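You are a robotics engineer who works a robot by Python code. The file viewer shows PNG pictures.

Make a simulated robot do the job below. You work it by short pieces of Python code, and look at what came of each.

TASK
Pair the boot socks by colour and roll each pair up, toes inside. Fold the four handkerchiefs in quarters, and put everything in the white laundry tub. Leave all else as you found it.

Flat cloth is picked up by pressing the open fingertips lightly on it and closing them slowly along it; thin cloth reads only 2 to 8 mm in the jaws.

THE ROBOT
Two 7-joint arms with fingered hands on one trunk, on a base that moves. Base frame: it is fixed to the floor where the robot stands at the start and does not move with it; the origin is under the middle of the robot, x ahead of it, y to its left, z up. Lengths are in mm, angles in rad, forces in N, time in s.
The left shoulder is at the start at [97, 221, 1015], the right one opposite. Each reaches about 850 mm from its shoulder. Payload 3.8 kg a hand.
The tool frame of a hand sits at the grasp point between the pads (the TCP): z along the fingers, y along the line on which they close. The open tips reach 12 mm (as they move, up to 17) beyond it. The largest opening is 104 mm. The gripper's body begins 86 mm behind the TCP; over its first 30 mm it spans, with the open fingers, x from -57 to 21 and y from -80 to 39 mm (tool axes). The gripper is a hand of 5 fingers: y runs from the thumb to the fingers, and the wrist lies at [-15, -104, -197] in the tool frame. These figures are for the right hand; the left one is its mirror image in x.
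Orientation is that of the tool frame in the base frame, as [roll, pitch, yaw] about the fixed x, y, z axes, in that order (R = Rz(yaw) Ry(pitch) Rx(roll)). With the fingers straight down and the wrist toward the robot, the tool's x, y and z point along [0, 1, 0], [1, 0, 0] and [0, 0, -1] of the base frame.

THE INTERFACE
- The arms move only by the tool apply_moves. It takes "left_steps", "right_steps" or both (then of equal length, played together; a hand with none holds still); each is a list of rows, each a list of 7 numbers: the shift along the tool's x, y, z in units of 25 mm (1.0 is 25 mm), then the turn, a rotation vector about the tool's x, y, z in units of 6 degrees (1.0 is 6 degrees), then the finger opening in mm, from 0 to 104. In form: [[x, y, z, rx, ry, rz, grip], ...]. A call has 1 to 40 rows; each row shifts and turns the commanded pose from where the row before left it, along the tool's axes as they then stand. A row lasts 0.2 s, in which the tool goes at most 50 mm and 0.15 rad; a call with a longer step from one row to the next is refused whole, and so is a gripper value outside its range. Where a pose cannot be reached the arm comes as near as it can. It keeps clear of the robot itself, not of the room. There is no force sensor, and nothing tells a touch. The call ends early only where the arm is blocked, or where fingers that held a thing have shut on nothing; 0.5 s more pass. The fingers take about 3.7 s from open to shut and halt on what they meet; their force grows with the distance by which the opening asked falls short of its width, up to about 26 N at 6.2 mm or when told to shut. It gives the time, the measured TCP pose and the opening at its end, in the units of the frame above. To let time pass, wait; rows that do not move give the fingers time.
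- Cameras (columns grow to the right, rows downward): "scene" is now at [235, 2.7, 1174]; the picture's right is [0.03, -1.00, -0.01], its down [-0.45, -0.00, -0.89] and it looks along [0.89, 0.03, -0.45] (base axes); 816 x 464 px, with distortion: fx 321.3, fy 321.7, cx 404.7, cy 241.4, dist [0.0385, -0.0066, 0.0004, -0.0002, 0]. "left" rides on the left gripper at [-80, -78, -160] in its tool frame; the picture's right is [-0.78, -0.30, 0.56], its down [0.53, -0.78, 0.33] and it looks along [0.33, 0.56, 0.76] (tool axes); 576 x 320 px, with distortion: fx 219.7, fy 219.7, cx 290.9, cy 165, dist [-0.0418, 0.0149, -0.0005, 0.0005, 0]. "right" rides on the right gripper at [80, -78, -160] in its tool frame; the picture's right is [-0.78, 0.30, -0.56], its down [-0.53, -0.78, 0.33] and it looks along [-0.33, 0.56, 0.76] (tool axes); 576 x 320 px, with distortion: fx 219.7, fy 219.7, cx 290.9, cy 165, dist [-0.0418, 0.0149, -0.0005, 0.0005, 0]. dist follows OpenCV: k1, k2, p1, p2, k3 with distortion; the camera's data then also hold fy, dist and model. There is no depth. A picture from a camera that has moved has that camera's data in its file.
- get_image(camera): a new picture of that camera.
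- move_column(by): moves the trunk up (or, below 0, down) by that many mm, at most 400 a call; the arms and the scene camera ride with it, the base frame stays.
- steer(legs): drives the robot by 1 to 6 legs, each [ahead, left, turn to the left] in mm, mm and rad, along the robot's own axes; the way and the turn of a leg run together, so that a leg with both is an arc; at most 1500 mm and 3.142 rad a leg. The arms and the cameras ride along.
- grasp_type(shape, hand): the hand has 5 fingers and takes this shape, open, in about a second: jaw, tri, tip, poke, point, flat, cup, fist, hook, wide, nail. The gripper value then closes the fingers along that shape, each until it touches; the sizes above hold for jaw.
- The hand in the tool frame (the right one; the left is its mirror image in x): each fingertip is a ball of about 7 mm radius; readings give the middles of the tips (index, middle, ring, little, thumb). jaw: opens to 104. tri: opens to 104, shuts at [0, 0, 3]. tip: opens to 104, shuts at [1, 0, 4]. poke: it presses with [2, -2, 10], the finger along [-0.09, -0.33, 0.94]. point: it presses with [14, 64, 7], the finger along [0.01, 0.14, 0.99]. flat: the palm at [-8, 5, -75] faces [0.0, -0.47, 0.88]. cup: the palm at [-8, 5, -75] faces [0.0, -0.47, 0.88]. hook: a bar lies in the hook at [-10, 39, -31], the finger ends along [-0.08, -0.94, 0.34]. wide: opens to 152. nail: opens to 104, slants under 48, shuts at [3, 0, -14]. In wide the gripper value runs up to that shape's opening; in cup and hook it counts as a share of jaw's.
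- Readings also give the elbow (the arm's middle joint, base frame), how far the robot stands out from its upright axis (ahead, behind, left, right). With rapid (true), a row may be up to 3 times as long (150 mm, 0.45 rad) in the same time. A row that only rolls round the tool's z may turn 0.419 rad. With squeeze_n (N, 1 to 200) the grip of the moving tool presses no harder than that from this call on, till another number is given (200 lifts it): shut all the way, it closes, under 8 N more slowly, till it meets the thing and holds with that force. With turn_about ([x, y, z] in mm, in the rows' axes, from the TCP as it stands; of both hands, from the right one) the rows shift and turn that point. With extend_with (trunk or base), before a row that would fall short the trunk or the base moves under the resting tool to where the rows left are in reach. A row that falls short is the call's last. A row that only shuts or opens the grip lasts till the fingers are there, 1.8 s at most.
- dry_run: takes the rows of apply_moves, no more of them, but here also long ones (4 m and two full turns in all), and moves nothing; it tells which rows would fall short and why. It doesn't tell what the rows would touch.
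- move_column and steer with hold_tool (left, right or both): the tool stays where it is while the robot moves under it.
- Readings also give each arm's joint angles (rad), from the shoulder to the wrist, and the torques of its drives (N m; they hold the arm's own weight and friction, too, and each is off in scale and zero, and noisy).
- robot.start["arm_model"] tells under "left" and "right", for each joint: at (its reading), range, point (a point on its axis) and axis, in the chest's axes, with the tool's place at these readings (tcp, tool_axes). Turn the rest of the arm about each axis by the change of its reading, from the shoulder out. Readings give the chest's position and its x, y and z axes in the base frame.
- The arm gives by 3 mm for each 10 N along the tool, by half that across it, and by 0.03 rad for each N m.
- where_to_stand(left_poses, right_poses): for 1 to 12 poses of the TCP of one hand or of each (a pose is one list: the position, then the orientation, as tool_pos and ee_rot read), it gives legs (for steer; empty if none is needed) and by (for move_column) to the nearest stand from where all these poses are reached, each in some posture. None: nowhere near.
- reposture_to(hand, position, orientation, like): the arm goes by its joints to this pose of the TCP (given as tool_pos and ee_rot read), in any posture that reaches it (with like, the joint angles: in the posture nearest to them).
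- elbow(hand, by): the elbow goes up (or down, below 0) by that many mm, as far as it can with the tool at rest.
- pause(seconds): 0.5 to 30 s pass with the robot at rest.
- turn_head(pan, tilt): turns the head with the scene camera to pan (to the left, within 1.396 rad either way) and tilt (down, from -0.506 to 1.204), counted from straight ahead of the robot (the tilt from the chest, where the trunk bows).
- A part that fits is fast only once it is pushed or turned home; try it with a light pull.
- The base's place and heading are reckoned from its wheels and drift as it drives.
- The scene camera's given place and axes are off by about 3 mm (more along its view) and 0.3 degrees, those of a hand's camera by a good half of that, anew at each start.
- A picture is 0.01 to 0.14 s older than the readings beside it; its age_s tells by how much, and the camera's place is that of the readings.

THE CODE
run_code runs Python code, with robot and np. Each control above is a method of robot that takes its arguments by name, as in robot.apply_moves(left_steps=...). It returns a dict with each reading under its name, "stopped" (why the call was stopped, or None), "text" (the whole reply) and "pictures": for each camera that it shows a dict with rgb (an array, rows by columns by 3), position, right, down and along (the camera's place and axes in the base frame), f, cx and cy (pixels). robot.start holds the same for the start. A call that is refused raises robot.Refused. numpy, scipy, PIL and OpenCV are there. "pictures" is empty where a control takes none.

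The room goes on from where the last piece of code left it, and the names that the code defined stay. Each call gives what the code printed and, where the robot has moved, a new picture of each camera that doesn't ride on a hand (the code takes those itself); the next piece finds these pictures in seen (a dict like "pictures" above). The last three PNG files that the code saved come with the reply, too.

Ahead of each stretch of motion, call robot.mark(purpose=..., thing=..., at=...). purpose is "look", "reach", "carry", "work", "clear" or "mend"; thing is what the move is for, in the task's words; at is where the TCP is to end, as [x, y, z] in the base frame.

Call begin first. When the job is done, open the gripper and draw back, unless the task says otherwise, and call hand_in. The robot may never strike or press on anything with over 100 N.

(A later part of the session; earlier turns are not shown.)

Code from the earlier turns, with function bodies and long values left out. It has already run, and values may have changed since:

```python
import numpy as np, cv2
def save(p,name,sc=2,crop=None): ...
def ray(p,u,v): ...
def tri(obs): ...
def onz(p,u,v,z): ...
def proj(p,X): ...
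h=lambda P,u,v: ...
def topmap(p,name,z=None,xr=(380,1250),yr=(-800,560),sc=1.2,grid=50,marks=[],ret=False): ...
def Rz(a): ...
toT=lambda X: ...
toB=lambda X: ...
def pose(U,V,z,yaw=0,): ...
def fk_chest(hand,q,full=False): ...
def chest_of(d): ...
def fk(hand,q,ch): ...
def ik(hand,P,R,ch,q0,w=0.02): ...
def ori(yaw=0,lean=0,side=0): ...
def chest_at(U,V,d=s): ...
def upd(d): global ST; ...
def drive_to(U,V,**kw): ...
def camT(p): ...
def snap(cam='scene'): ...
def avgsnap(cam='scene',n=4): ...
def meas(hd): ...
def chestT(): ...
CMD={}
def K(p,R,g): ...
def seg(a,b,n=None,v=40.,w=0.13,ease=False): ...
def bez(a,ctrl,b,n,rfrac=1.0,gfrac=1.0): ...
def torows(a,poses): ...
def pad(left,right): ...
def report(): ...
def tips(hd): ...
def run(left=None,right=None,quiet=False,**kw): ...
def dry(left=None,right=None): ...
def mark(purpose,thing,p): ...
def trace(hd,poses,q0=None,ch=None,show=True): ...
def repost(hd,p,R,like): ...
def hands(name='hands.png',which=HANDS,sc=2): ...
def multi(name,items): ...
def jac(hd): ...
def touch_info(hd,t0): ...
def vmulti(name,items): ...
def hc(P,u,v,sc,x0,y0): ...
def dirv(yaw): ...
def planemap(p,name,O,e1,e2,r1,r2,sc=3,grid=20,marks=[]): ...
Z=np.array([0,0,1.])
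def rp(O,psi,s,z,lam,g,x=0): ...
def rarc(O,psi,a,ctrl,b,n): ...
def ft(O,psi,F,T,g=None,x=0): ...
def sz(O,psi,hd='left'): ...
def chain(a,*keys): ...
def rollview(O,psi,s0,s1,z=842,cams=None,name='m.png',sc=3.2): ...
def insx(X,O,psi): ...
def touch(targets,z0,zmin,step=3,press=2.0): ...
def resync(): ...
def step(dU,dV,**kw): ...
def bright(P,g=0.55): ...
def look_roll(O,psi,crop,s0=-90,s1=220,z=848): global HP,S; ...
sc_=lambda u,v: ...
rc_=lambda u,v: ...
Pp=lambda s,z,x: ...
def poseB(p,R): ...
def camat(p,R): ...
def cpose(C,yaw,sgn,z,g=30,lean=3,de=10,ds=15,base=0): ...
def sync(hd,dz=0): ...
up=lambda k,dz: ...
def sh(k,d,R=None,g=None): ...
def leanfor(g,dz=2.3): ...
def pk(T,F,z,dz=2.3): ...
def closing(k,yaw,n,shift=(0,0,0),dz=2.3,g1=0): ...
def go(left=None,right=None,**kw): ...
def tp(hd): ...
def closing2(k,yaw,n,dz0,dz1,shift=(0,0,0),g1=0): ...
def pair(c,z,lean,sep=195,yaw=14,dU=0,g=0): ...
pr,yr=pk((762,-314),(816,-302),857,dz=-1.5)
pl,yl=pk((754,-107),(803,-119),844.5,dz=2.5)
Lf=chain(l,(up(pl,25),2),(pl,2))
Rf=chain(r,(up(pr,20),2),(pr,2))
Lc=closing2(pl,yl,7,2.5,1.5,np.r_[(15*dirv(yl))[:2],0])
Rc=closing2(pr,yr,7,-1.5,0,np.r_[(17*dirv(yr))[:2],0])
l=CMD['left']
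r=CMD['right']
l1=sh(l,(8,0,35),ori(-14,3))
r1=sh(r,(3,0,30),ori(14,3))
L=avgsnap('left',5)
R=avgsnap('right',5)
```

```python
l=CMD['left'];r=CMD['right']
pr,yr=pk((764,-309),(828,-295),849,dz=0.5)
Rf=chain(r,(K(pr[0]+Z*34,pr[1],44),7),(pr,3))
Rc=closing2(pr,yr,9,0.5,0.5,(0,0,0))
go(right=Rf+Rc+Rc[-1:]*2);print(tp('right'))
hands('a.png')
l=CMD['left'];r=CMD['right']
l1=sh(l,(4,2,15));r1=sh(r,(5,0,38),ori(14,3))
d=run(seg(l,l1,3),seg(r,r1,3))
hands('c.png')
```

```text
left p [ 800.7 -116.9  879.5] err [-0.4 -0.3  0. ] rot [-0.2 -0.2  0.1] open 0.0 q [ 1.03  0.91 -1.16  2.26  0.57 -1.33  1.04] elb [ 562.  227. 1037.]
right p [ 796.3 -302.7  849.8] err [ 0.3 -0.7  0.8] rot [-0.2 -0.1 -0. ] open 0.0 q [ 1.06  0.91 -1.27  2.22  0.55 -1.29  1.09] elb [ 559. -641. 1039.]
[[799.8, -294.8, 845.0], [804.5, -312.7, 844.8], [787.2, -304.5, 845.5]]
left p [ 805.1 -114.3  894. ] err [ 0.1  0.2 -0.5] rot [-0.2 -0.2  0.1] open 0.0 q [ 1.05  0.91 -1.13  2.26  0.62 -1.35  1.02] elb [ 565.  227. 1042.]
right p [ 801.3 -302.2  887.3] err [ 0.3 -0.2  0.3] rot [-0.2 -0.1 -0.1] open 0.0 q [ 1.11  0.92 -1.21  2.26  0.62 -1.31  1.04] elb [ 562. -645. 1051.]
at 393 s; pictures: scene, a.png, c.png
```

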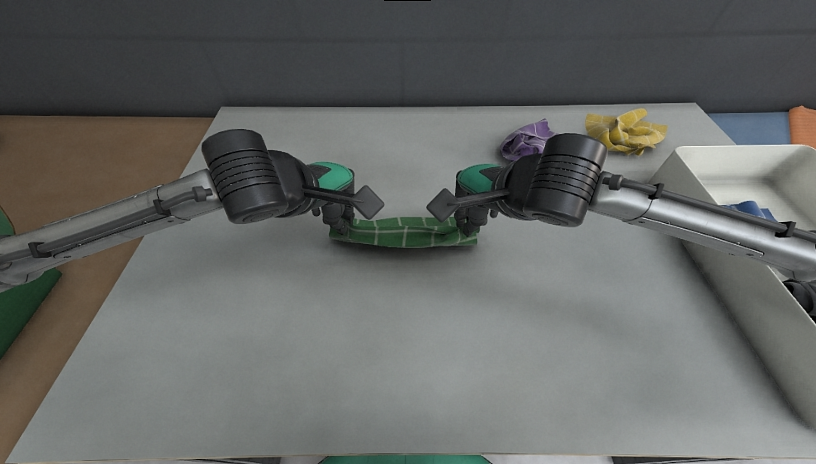

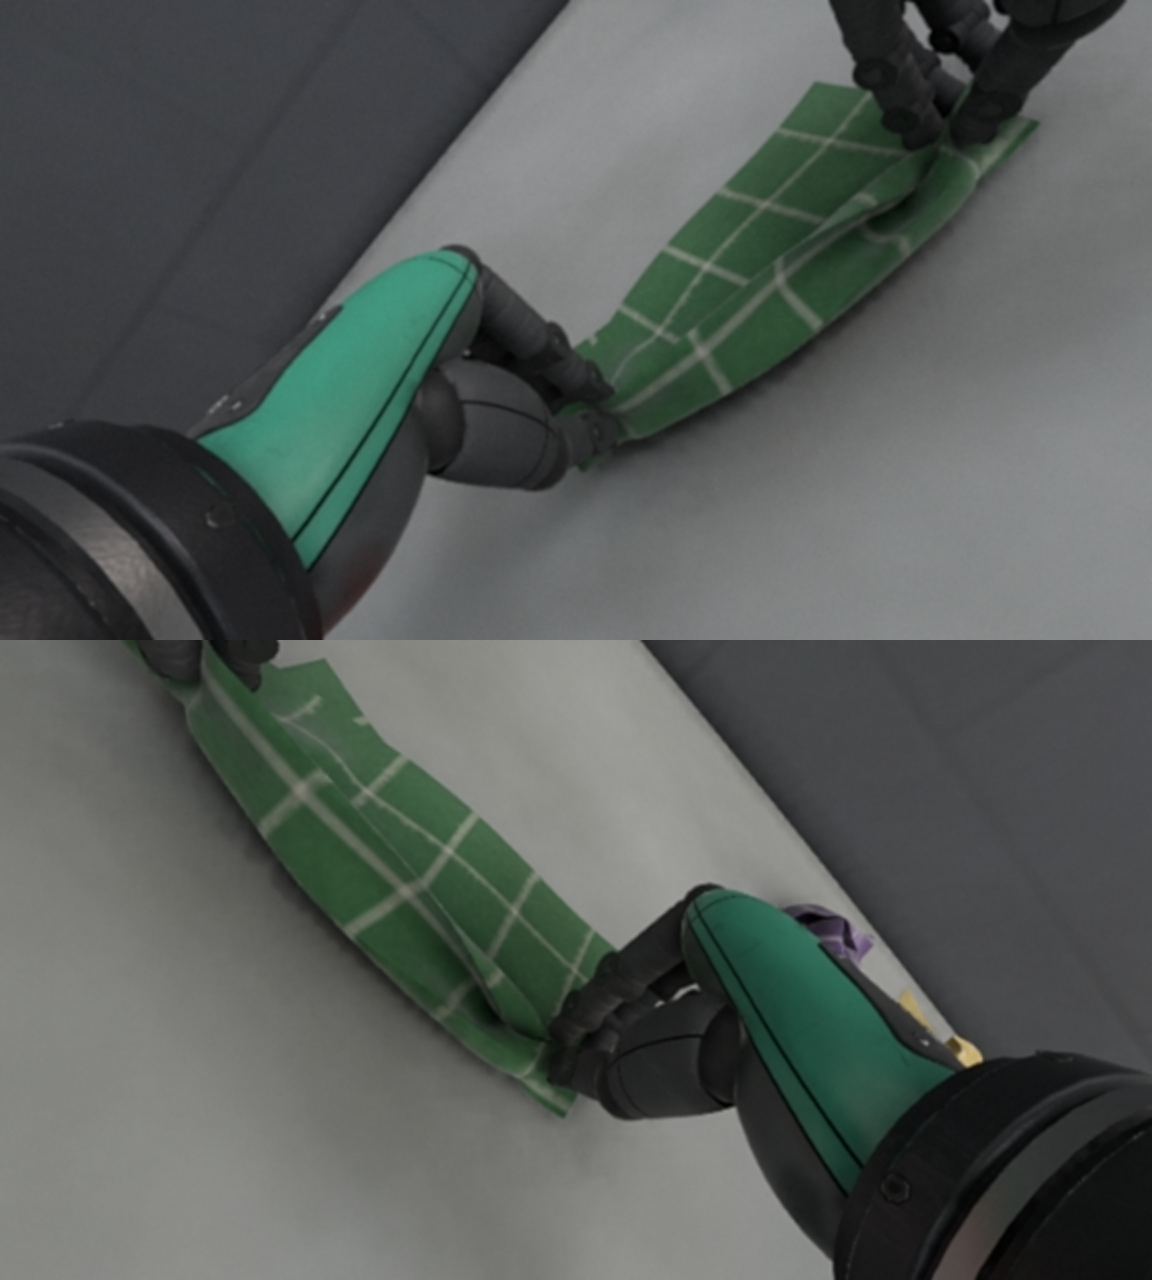

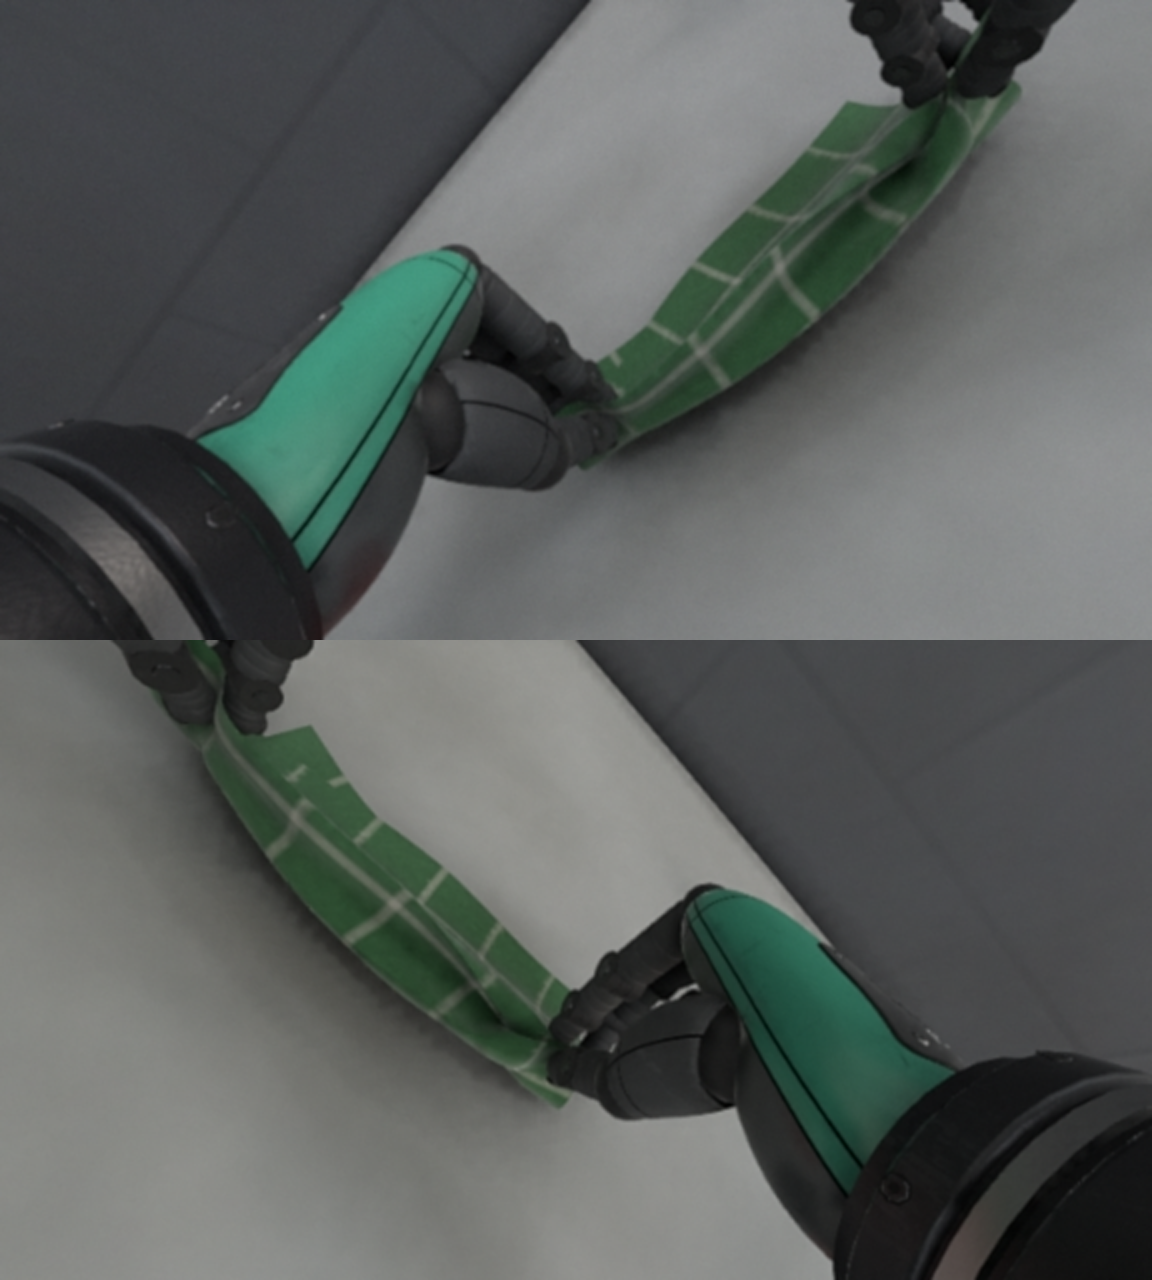

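```python
l=CMD['left'];r=CMD['right']
a1=pair((830,-208),950,6,192); a2=pair((930,-208),972,12,194)
go(chain(l,(a1[0],3),(a2[0],4)),chain(r,(a1[1],3),(a2[1],4)))
hands('c.png')
P=avgsnap('scene',4);save(P,'a.png',4,crop=(280,60,540,240))
```

```text
left p [ 929.5 -111.3  976.2] err [-0.5 -0.3  0.2] rot [-0.  -0.  -0.1] open 0.0 q [ 1.23  0.76 -1.04  1.92  0.7  -1.23  0.81] elb [ 608.  196. 1064.]
right p [ 930.3 -305.   973.2] err [0.3 0.  1.2] rot [-0.2  0.1  0.1] open 0.0 q [ 1.3   0.78 -1.13  1.9   0.73 -1.19  0.83] elb [ 606. -614. 1078.]
at 395 s; pictures: scene, c.png, a.png
```

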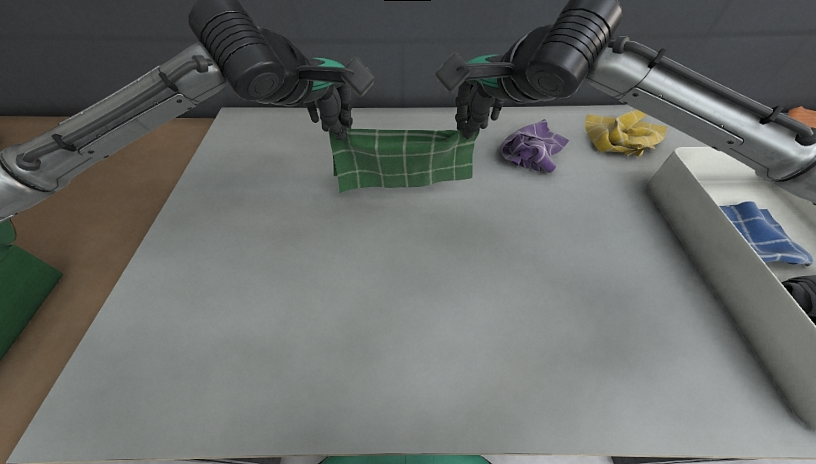

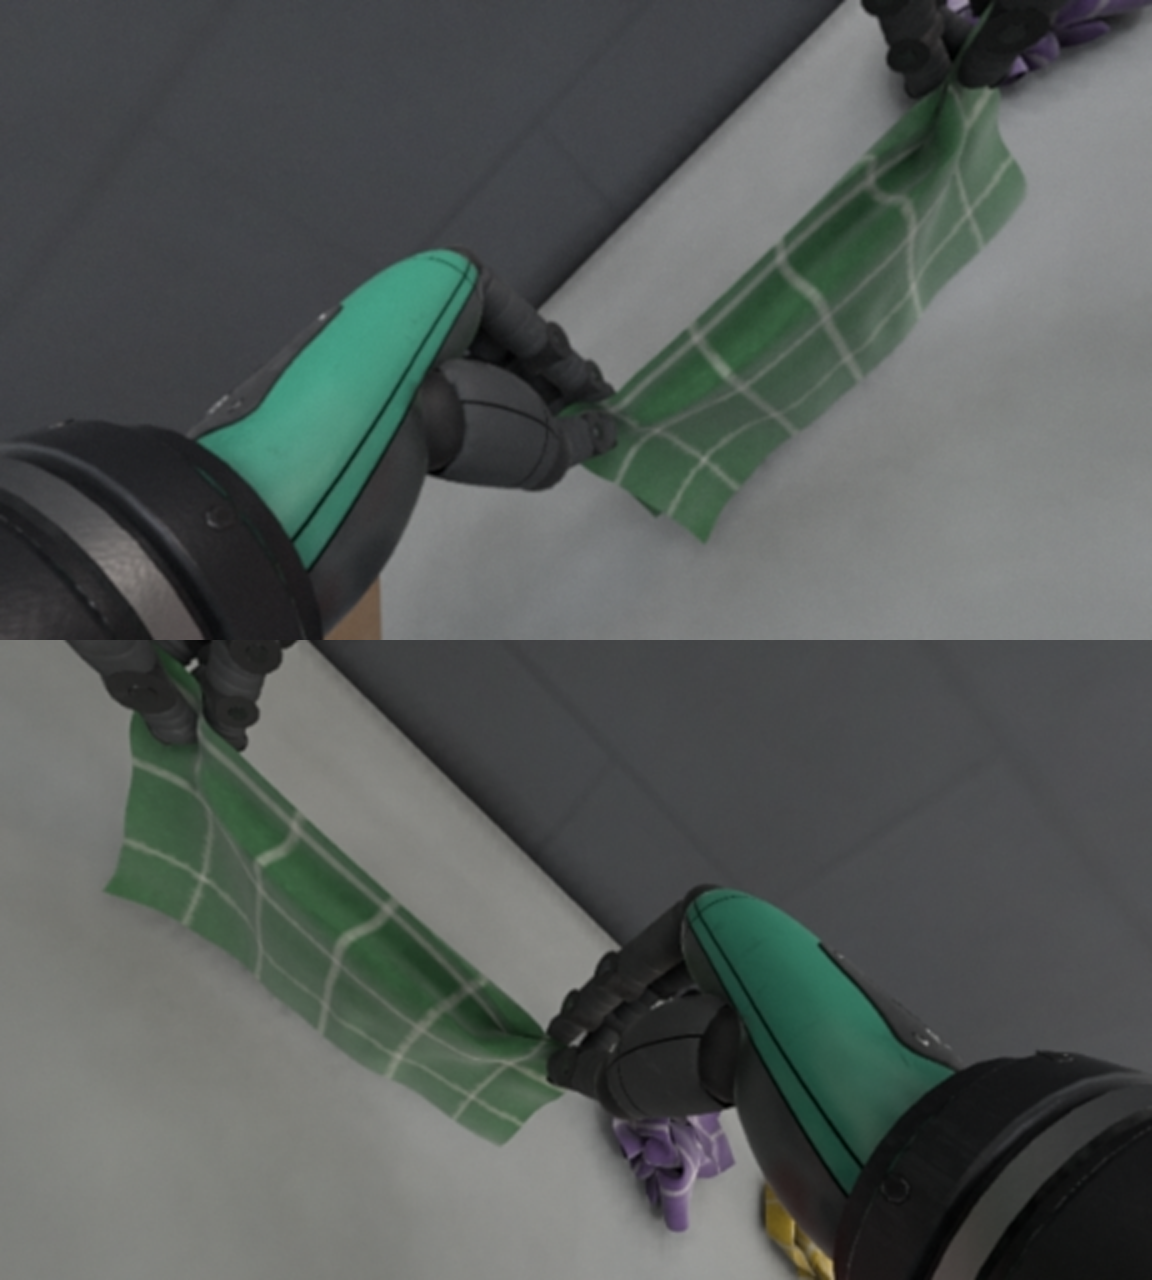

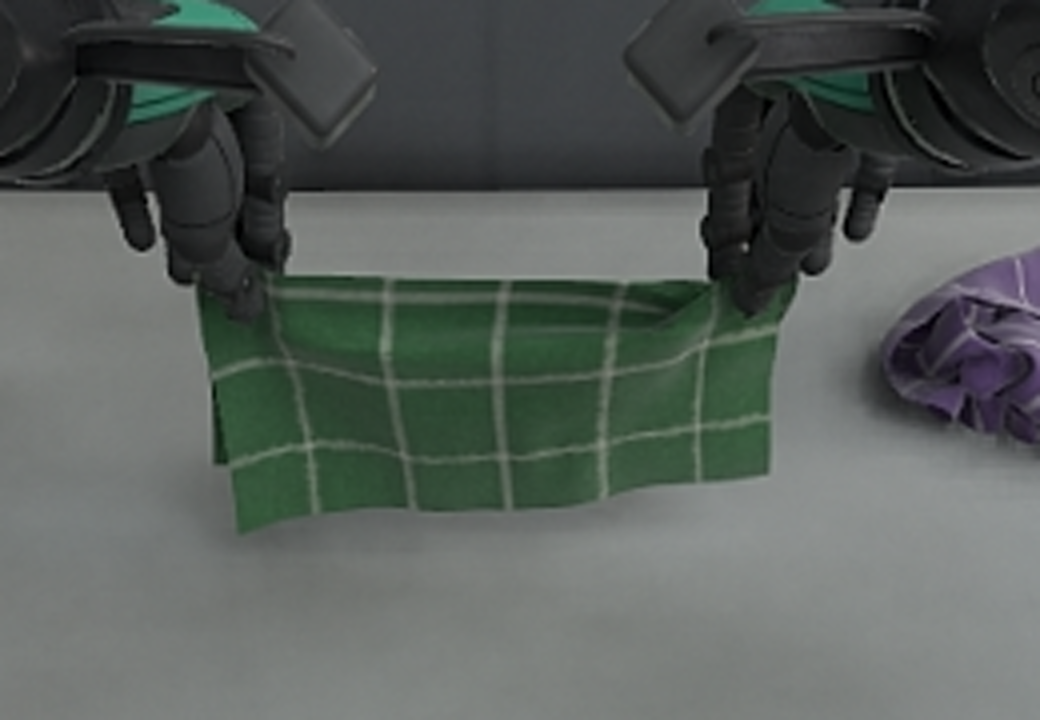

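```python
L=avgsnap('left',4);R=avgsnap('right',4)
print('nearL',tri([(R,105/2,250/2),(L,705/2,543/2),(P,280+238/4,60+533/4)]))
print('farL',tri([(L,657/2,516/2),(P,280+215/4,60+464/4)]))
print('nearR',tri([(R,502/2,505/2),(L,1027/2,190/2),(P,280+770/4,60+473/4)]))
print('nearMid',tri([(R,322/2,393/2),(L,861/2,380/2),(P,280+509/4,60+510/4)]))
print('crest',tri([(R,390/2,268/2),(L,778/2,250/2),(P,280+503/4,60+297/4)]))
print('line82',tri([(R,337/2,324/2),(L,826/2,322/2),(P,280+498/4,60+381/4)]))
```

```text
nearL (array([902.98896409, -92.32705259, 859.78567803]), [2.8, 0.9, 2.5])
farL (array([917.56155368, -84.58099973, 890.43828745]), [0.6, 0.6])
nearR (array([ 924.84009462, -332.9633218 ,  879.76565568]), [2.0, 2.5, 1.8])
nearMid (array([ 914.82848619, -215.0252037 ,  864.61406545]), [0.6, 0.3, 0.6])
crest (array([ 923.46741406, -212.02212331,  973.17027527]), [1.8, 3.3, 1.5])
line82 (array([ 907.28585073, -209.47283542,  942.65965472]), [1.3, 0.7, 0.7])
at 399 s; pictures: none, as the robot has not moved
```

```python
l=CMD['left'];r=CMD['right']
b1=pair((930,-208),940,16,194); b2=pair((908,-208),910,22,194); b3=pair((858,-208),870,30,195); b4=pair((815,-208),846,34,196)
ks=[(b1,2),(b2,2),(b3,3),(b4,3)]
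mark('work','green handkerchief',b4[1][0])
go(chain(l,*[(k[0],n) for k,n in ks]),chain(r,*[(k[1],n) for k,n in ks]));print(tp('left'),tp('right'))
hands('a.png')
P=avgsnap('scene',4);topmap(P,'b.png',z=832,xr=(740,980),yr=(-360,-50),sc=3.5,grid=20)
```

```text
left p [ 815.2 -110.5  849.7] err [ 0.2 -0.5 -0.3] rot [-0.2 -0.1 -0. ] open 0.0 q [ 0.61  1.01 -1.18  2.28 -0.43 -0.96  1.44] elb [ 490.  248. 1003.]
right p [ 815.2 -306.2  846.7] err [ 0.2 -0.2  0.7] rot [0.2 0.  0.1] open 0.0 q [ 0.67  1.02 -1.24  2.27 -0.43 -0.95  1.47] elb [ 490. -662. 1009.]
[[818.5, -117.6, 848.0], [820.2, -100.7, 846.4], [810.4, -108.9, 841.5]] [[820.1, -297.8, 845.5], [825.5, -315.5, 845.6], [809.8, -307.4, 838.0]]
at 401 s; pictures: scene, a.png, b.png
```

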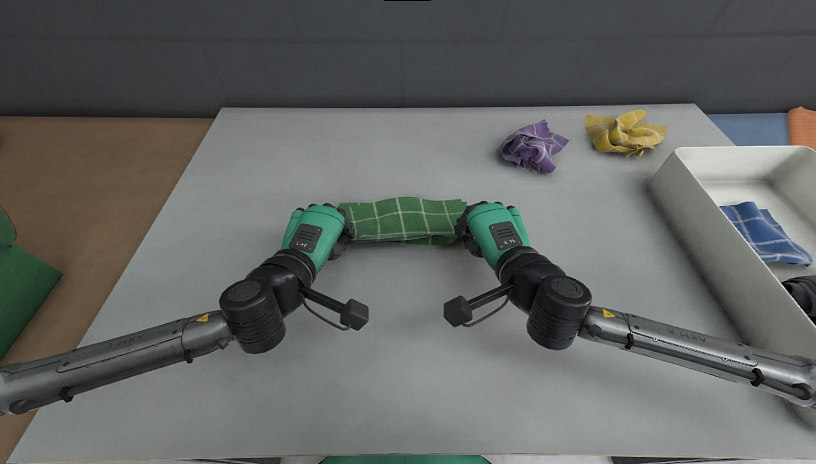

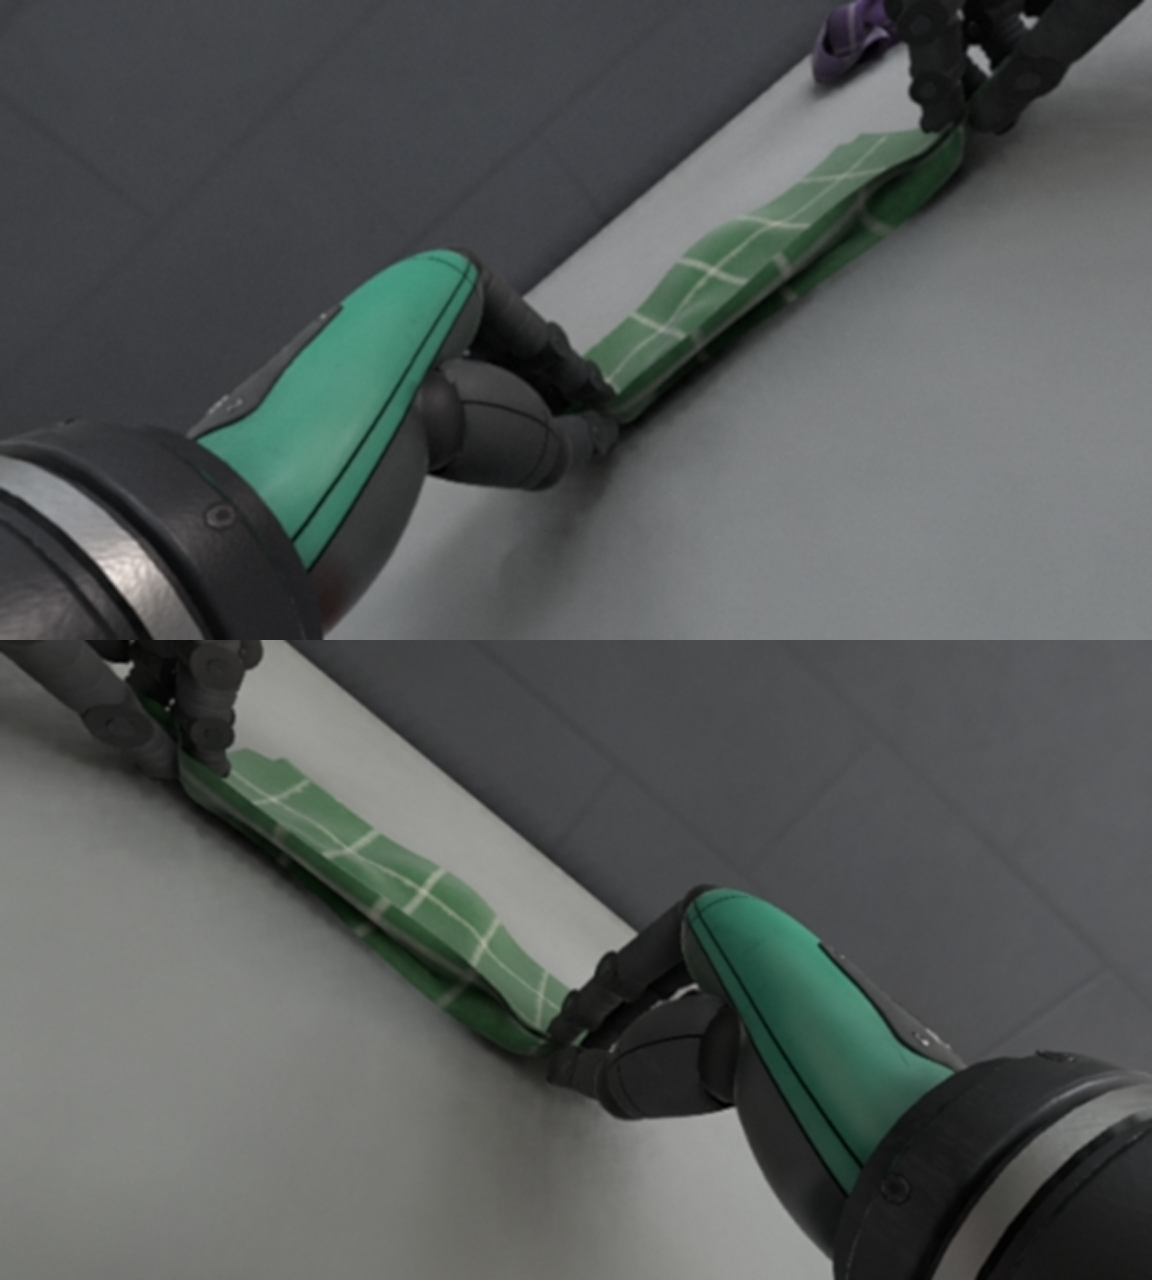

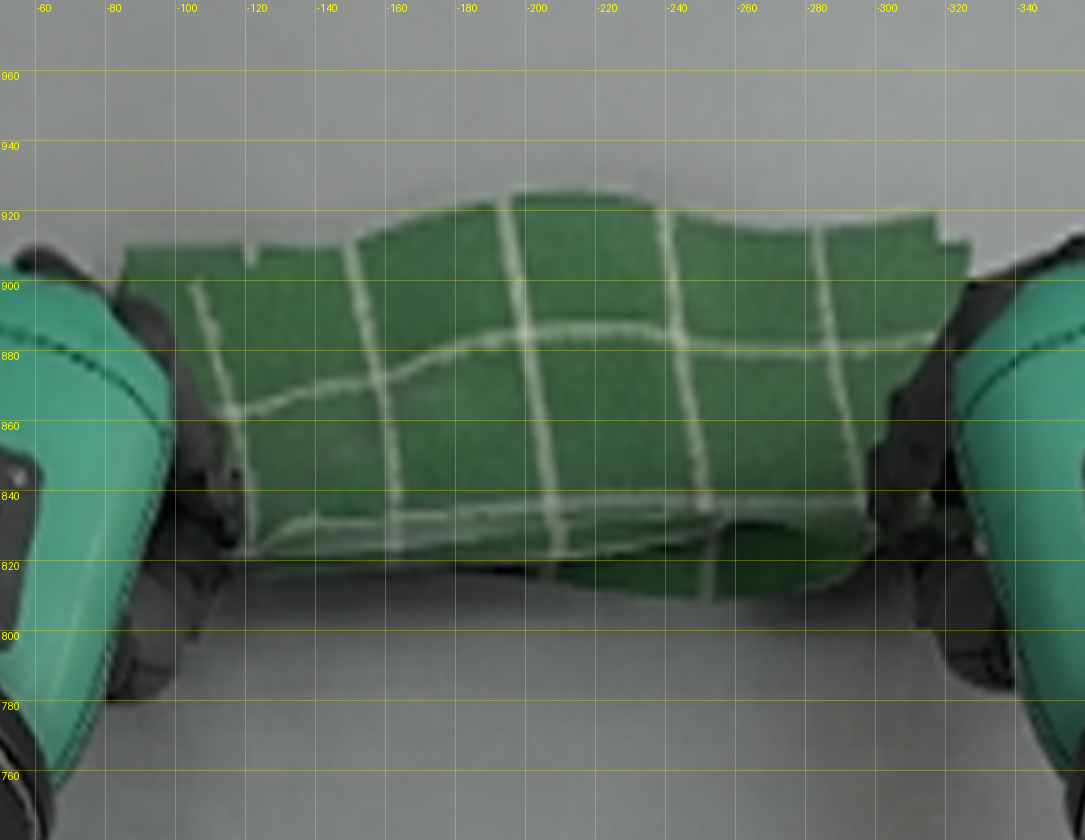

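```python
l=CMD['left'];r=CMD['right']
c2=pair((798,-208),845,8,203,14,0,32); c3=pair((772,-208),846,-4,203,16,0,32); c4=pair((785,-208),905,-5,225,24,0,46)
ks=[(c2,6),(c3,3),(c4,2)]
mark('clear','green handkerchief',c4[1][0])
go(chain(l,*[(k[0],n) for k,n in ks]),chain(r,*[(k[1],n) for k,n in ks]))
hands('c.png')
P=avgsnap('scene',4);topmap(P,'b.png',z=831,xr=(740,980),yr=(-360,-50),sc=3.5,grid=20)
```

```text
left p [784.4 -95.6 908.3] err [-0.6 -0.1 -0.7] rot [-0.1  0.1 -0.2] open 44.6 q [ 1.06  0.96 -1.03  2.24  0.91 -1.36  0.74] elb [ 556.  238. 1054.]
right p [ 785.2 -321.1  905.6] err [ 0.2 -0.6  0.6] rot [-0.1  0.1 -0. ] open 45.4 q [ 1.12  0.98 -1.1   2.23  0.93 -1.32  0.75] elb [ 554. -655. 1065.]
at 404 s; pictures: scene, c.png, b.png
```

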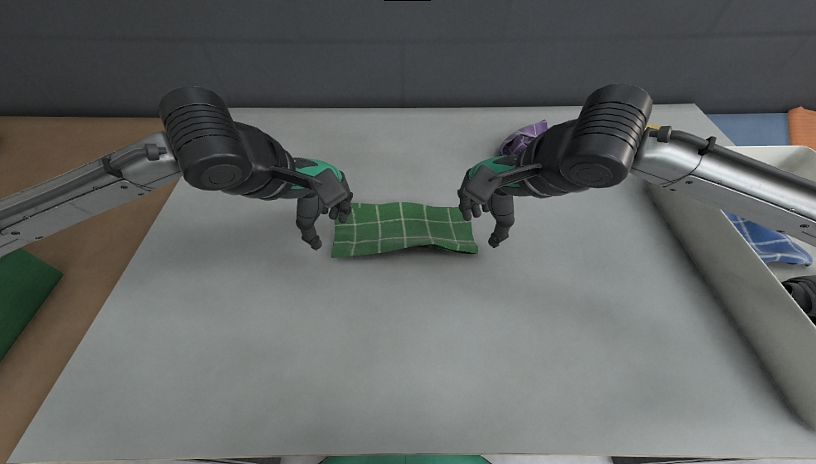

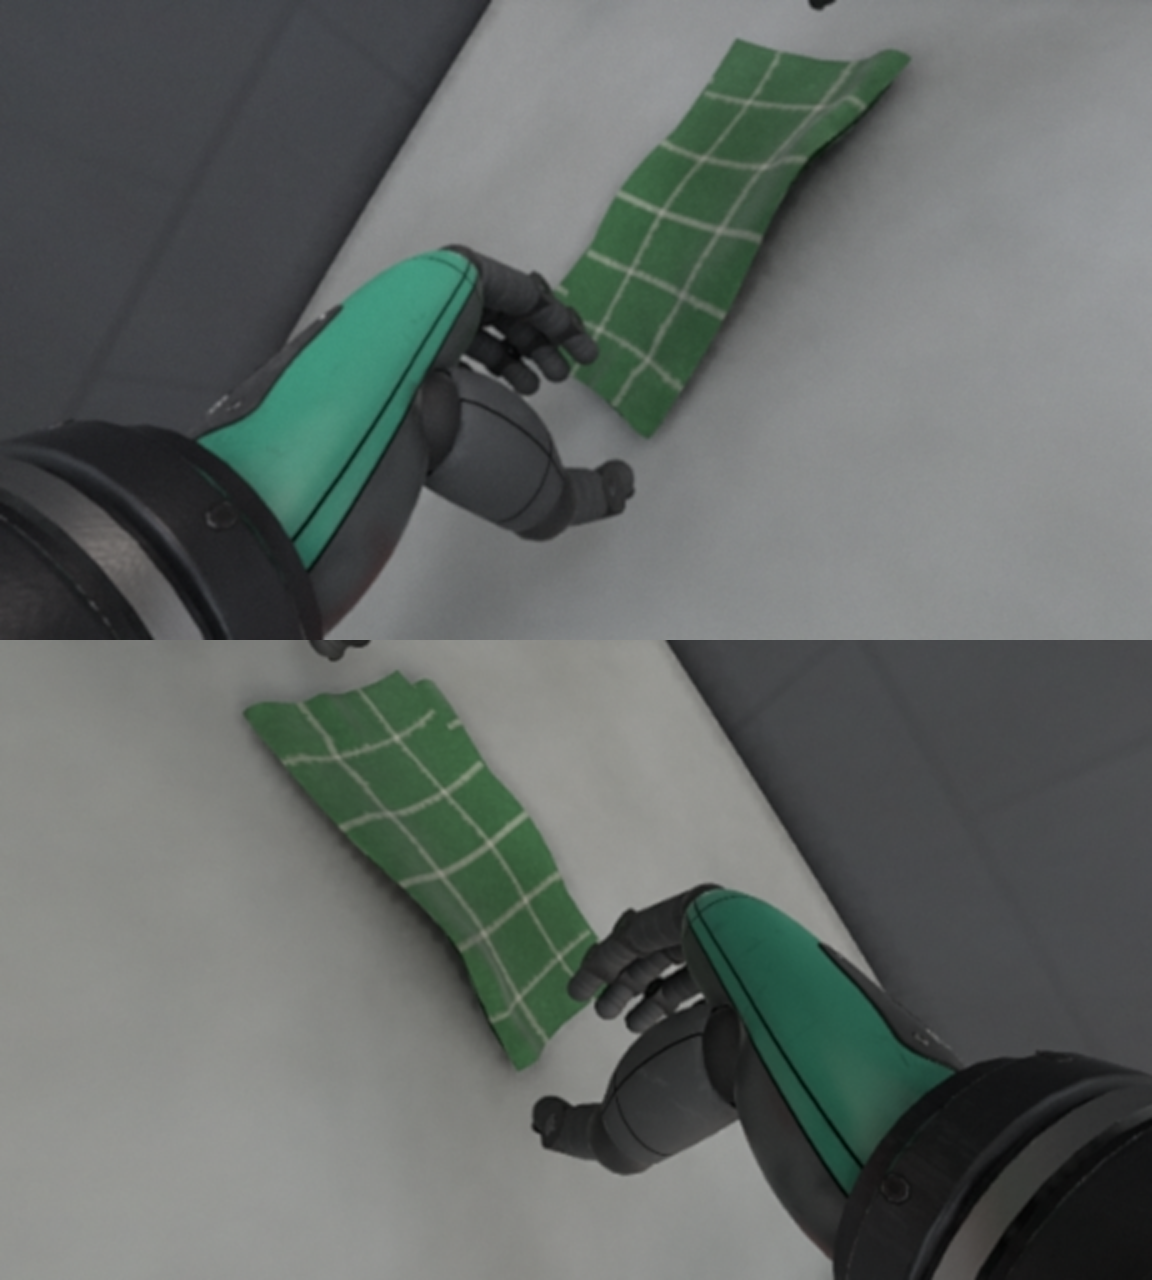

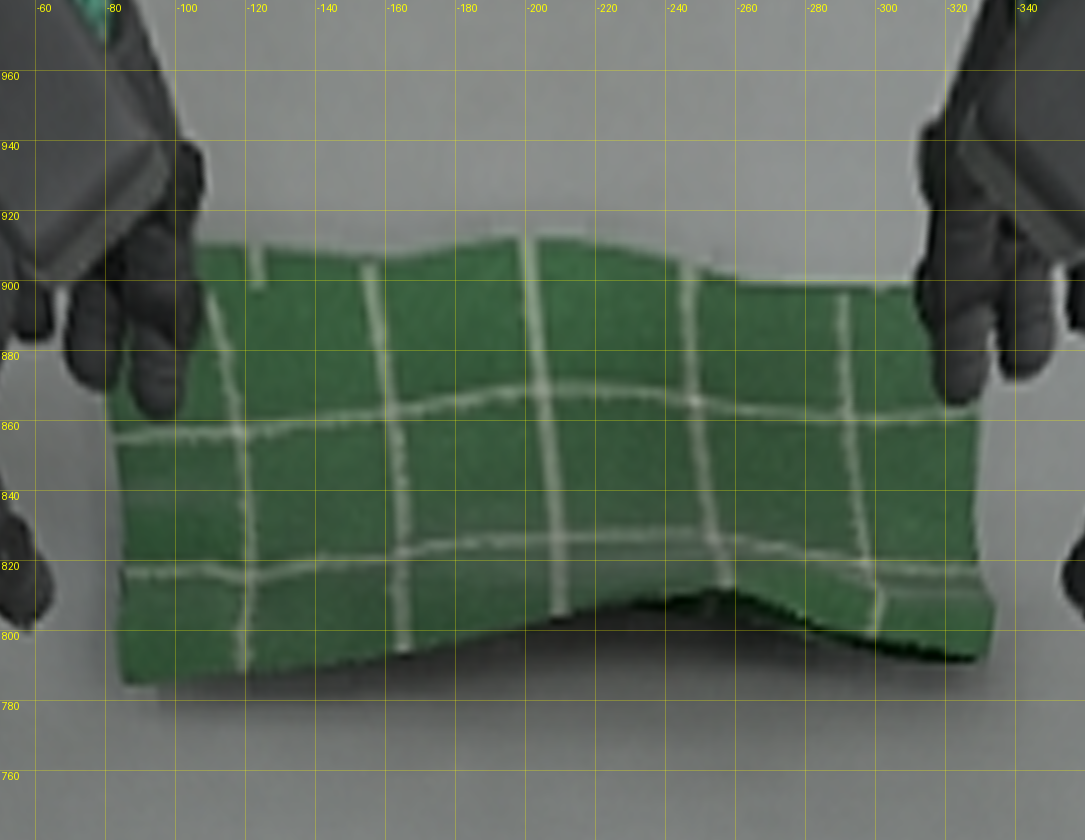

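```python
l=CMD['left'];r=CMD['right']
pr,yr=pk((849,-248),(849,-164),833.5,dz=-0.8)
lw=K((850,15,930),ori(-40,0),46)
Rf=bez(r,[(825,-250,925)],up(pr,26),9)+chain(up(pr,26),(up(pr,10),1),(pr,2))
Lf=seg(l,lw,4)
mark('reach','green handkerchief',pr[0])
go(Lf,Rf);print(tp('right'))
Rc=closing2(pr,yr,6,-0.8,-0.1,(0,0,-0.5),g1=38)
run(right=Rc);print(tp('right'))
P=avgsnap('scene',4);topmap(P,'b.png',z=831,xr=(740,980),yr=(-360,-50),sc=3.5,grid=20)
hands('c.png')
```

```text
left p [849.5  14.3 929.6] err [-0.5 -0.7 -0.4] rot [ 0.  -0.3  0.1] open 44.6 q [ 1.02  1.2  -0.88  1.98  1.38 -1.05 -0.01] elb [ 508.  278. 1089.]
right p [ 849.  -205.5  837. ] err [-0.   0.5  3.5] rot [ 0.2 -0.2  0.3] open 66.6 q [ 1.17  0.48 -1.17  1.47  1.52 -1.16 -0.79] elb [ 631. -541. 1026.]
[[842.7, -164.9, 832.7], [859.5, -164.8, 834.1], [849.7, -247.9, 833.4]]
left p [849.4  14.5 929.6] err [-0.6 -0.5 -0.4] rot [ 0.  -0.3  0.1] open 44.6 q [ 1.02  1.2  -0.88  1.98  1.38 -1.05 -0.01] elb [ 508.  278. 1089.]
right p [ 849.5 -205.5  836.5] err [0.5 0.5 3.5] rot [ 0.1 -0.3  0.4] open 32.8 q [ 1.16  0.49 -1.17  1.47  1.53 -1.16 -0.8 ] elb [ 630. -541. 1025.]
[[843.2, -182.8, 834.0], [860.7, -181.4, 833.8], [848.2, -222.3, 834.2]]
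at 409 s; pictures: scene, b.png, c.png
```

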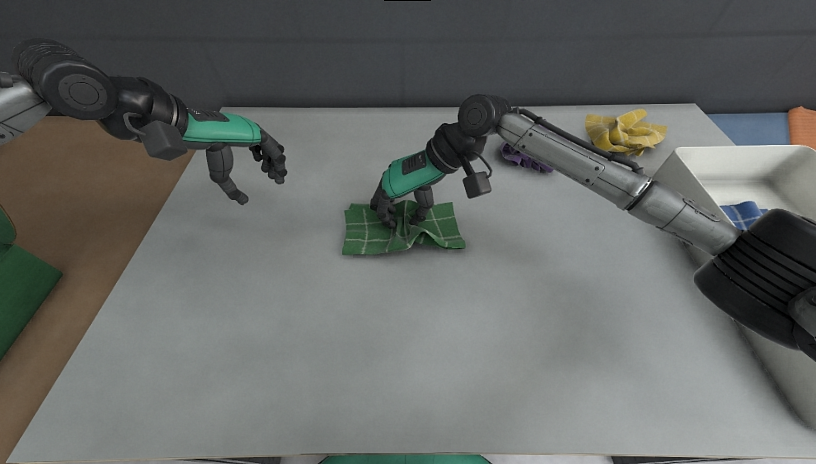

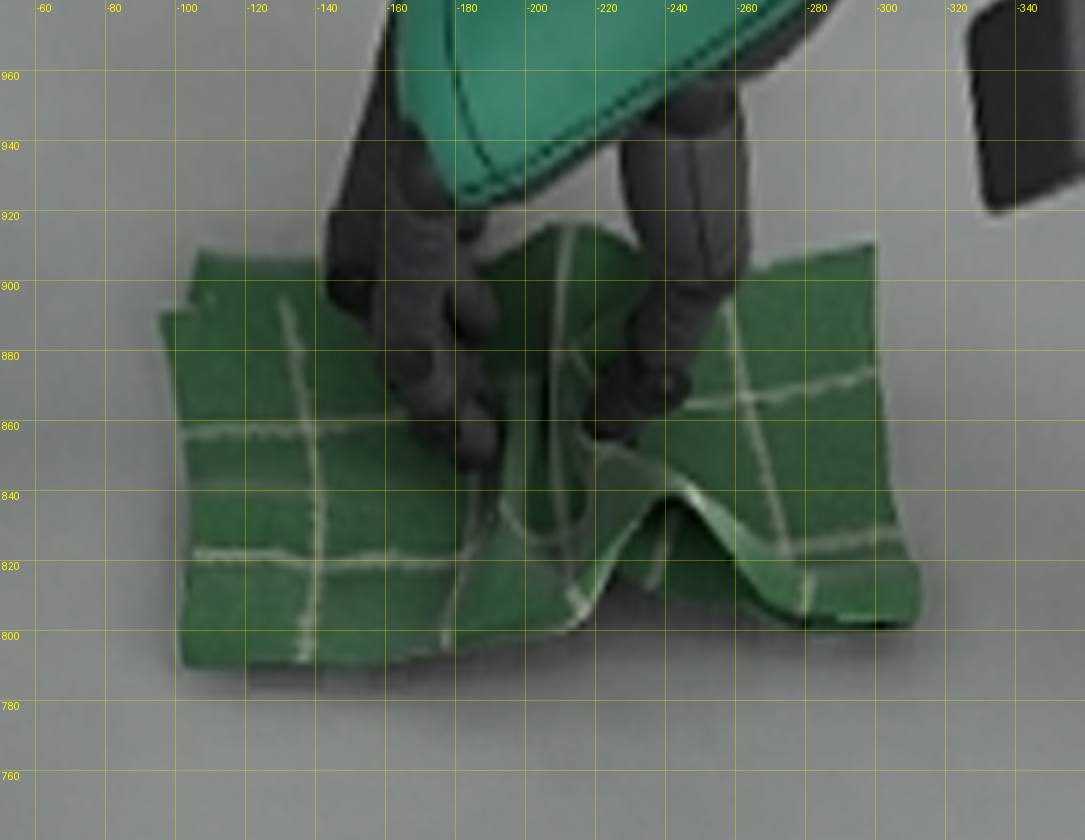

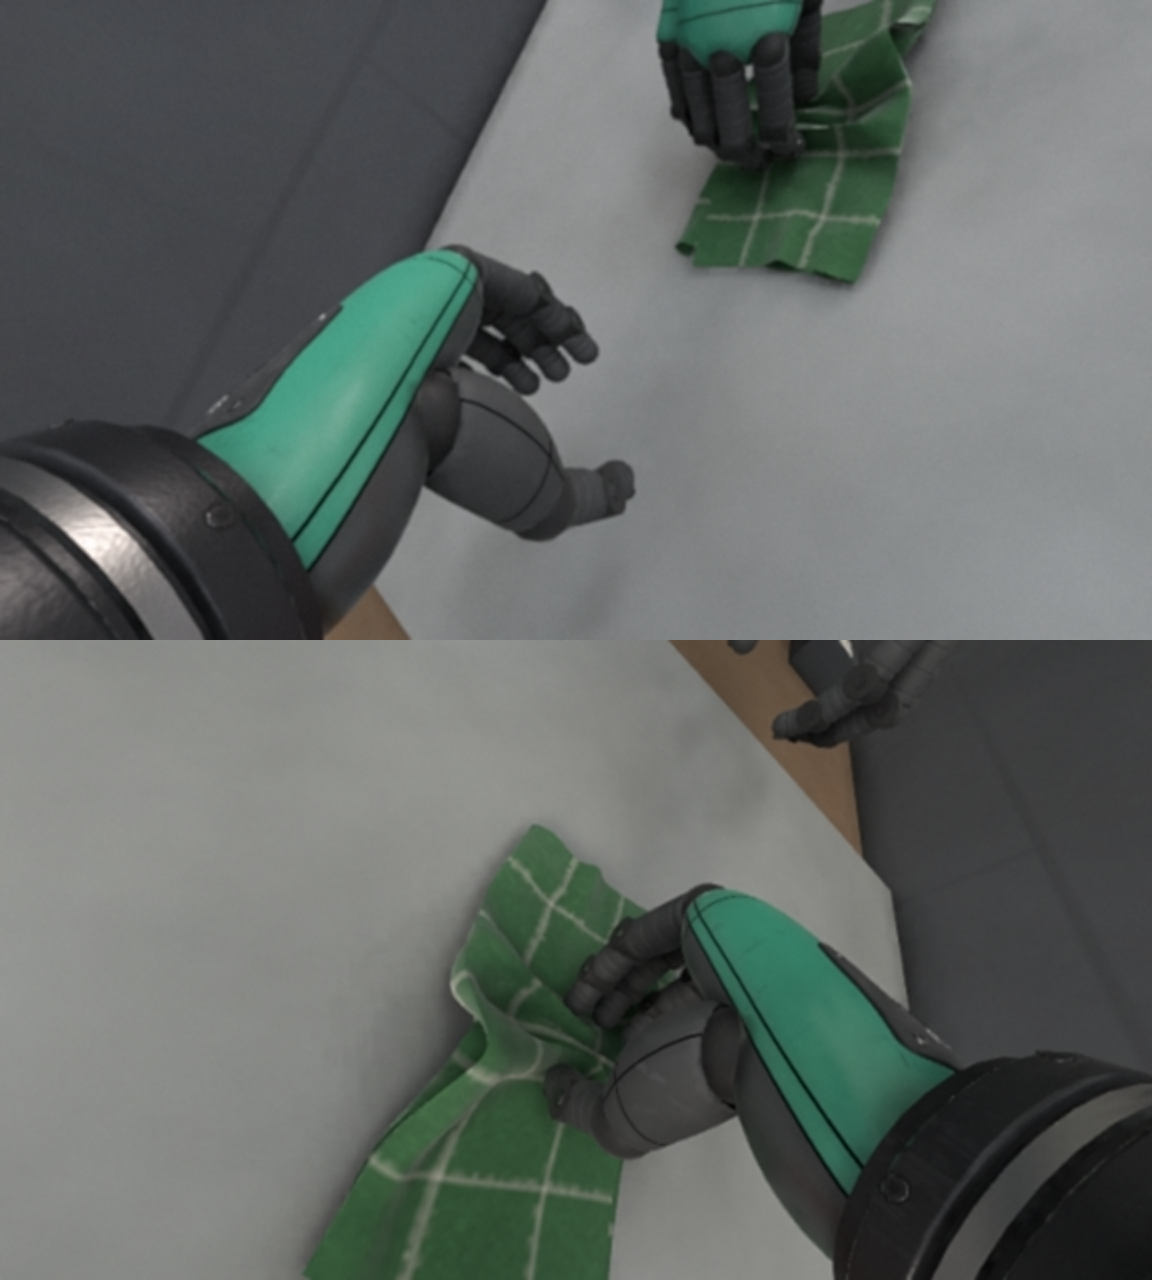

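```python
L=avgsnap('left',6);R=avgsnap('right',6);P=avgsnap('scene',6)
save(bright(R,0.6),'a.png',8,crop=(205,145,335,255));save(bright(L,0.6),'c.png',9,crop=(365,5,475,105));save(bright(P,0.6),'b.png',11,crop=(365,190,465,265))
```

```text
at 409 s; pictures: a.png, c.png, b.png
```

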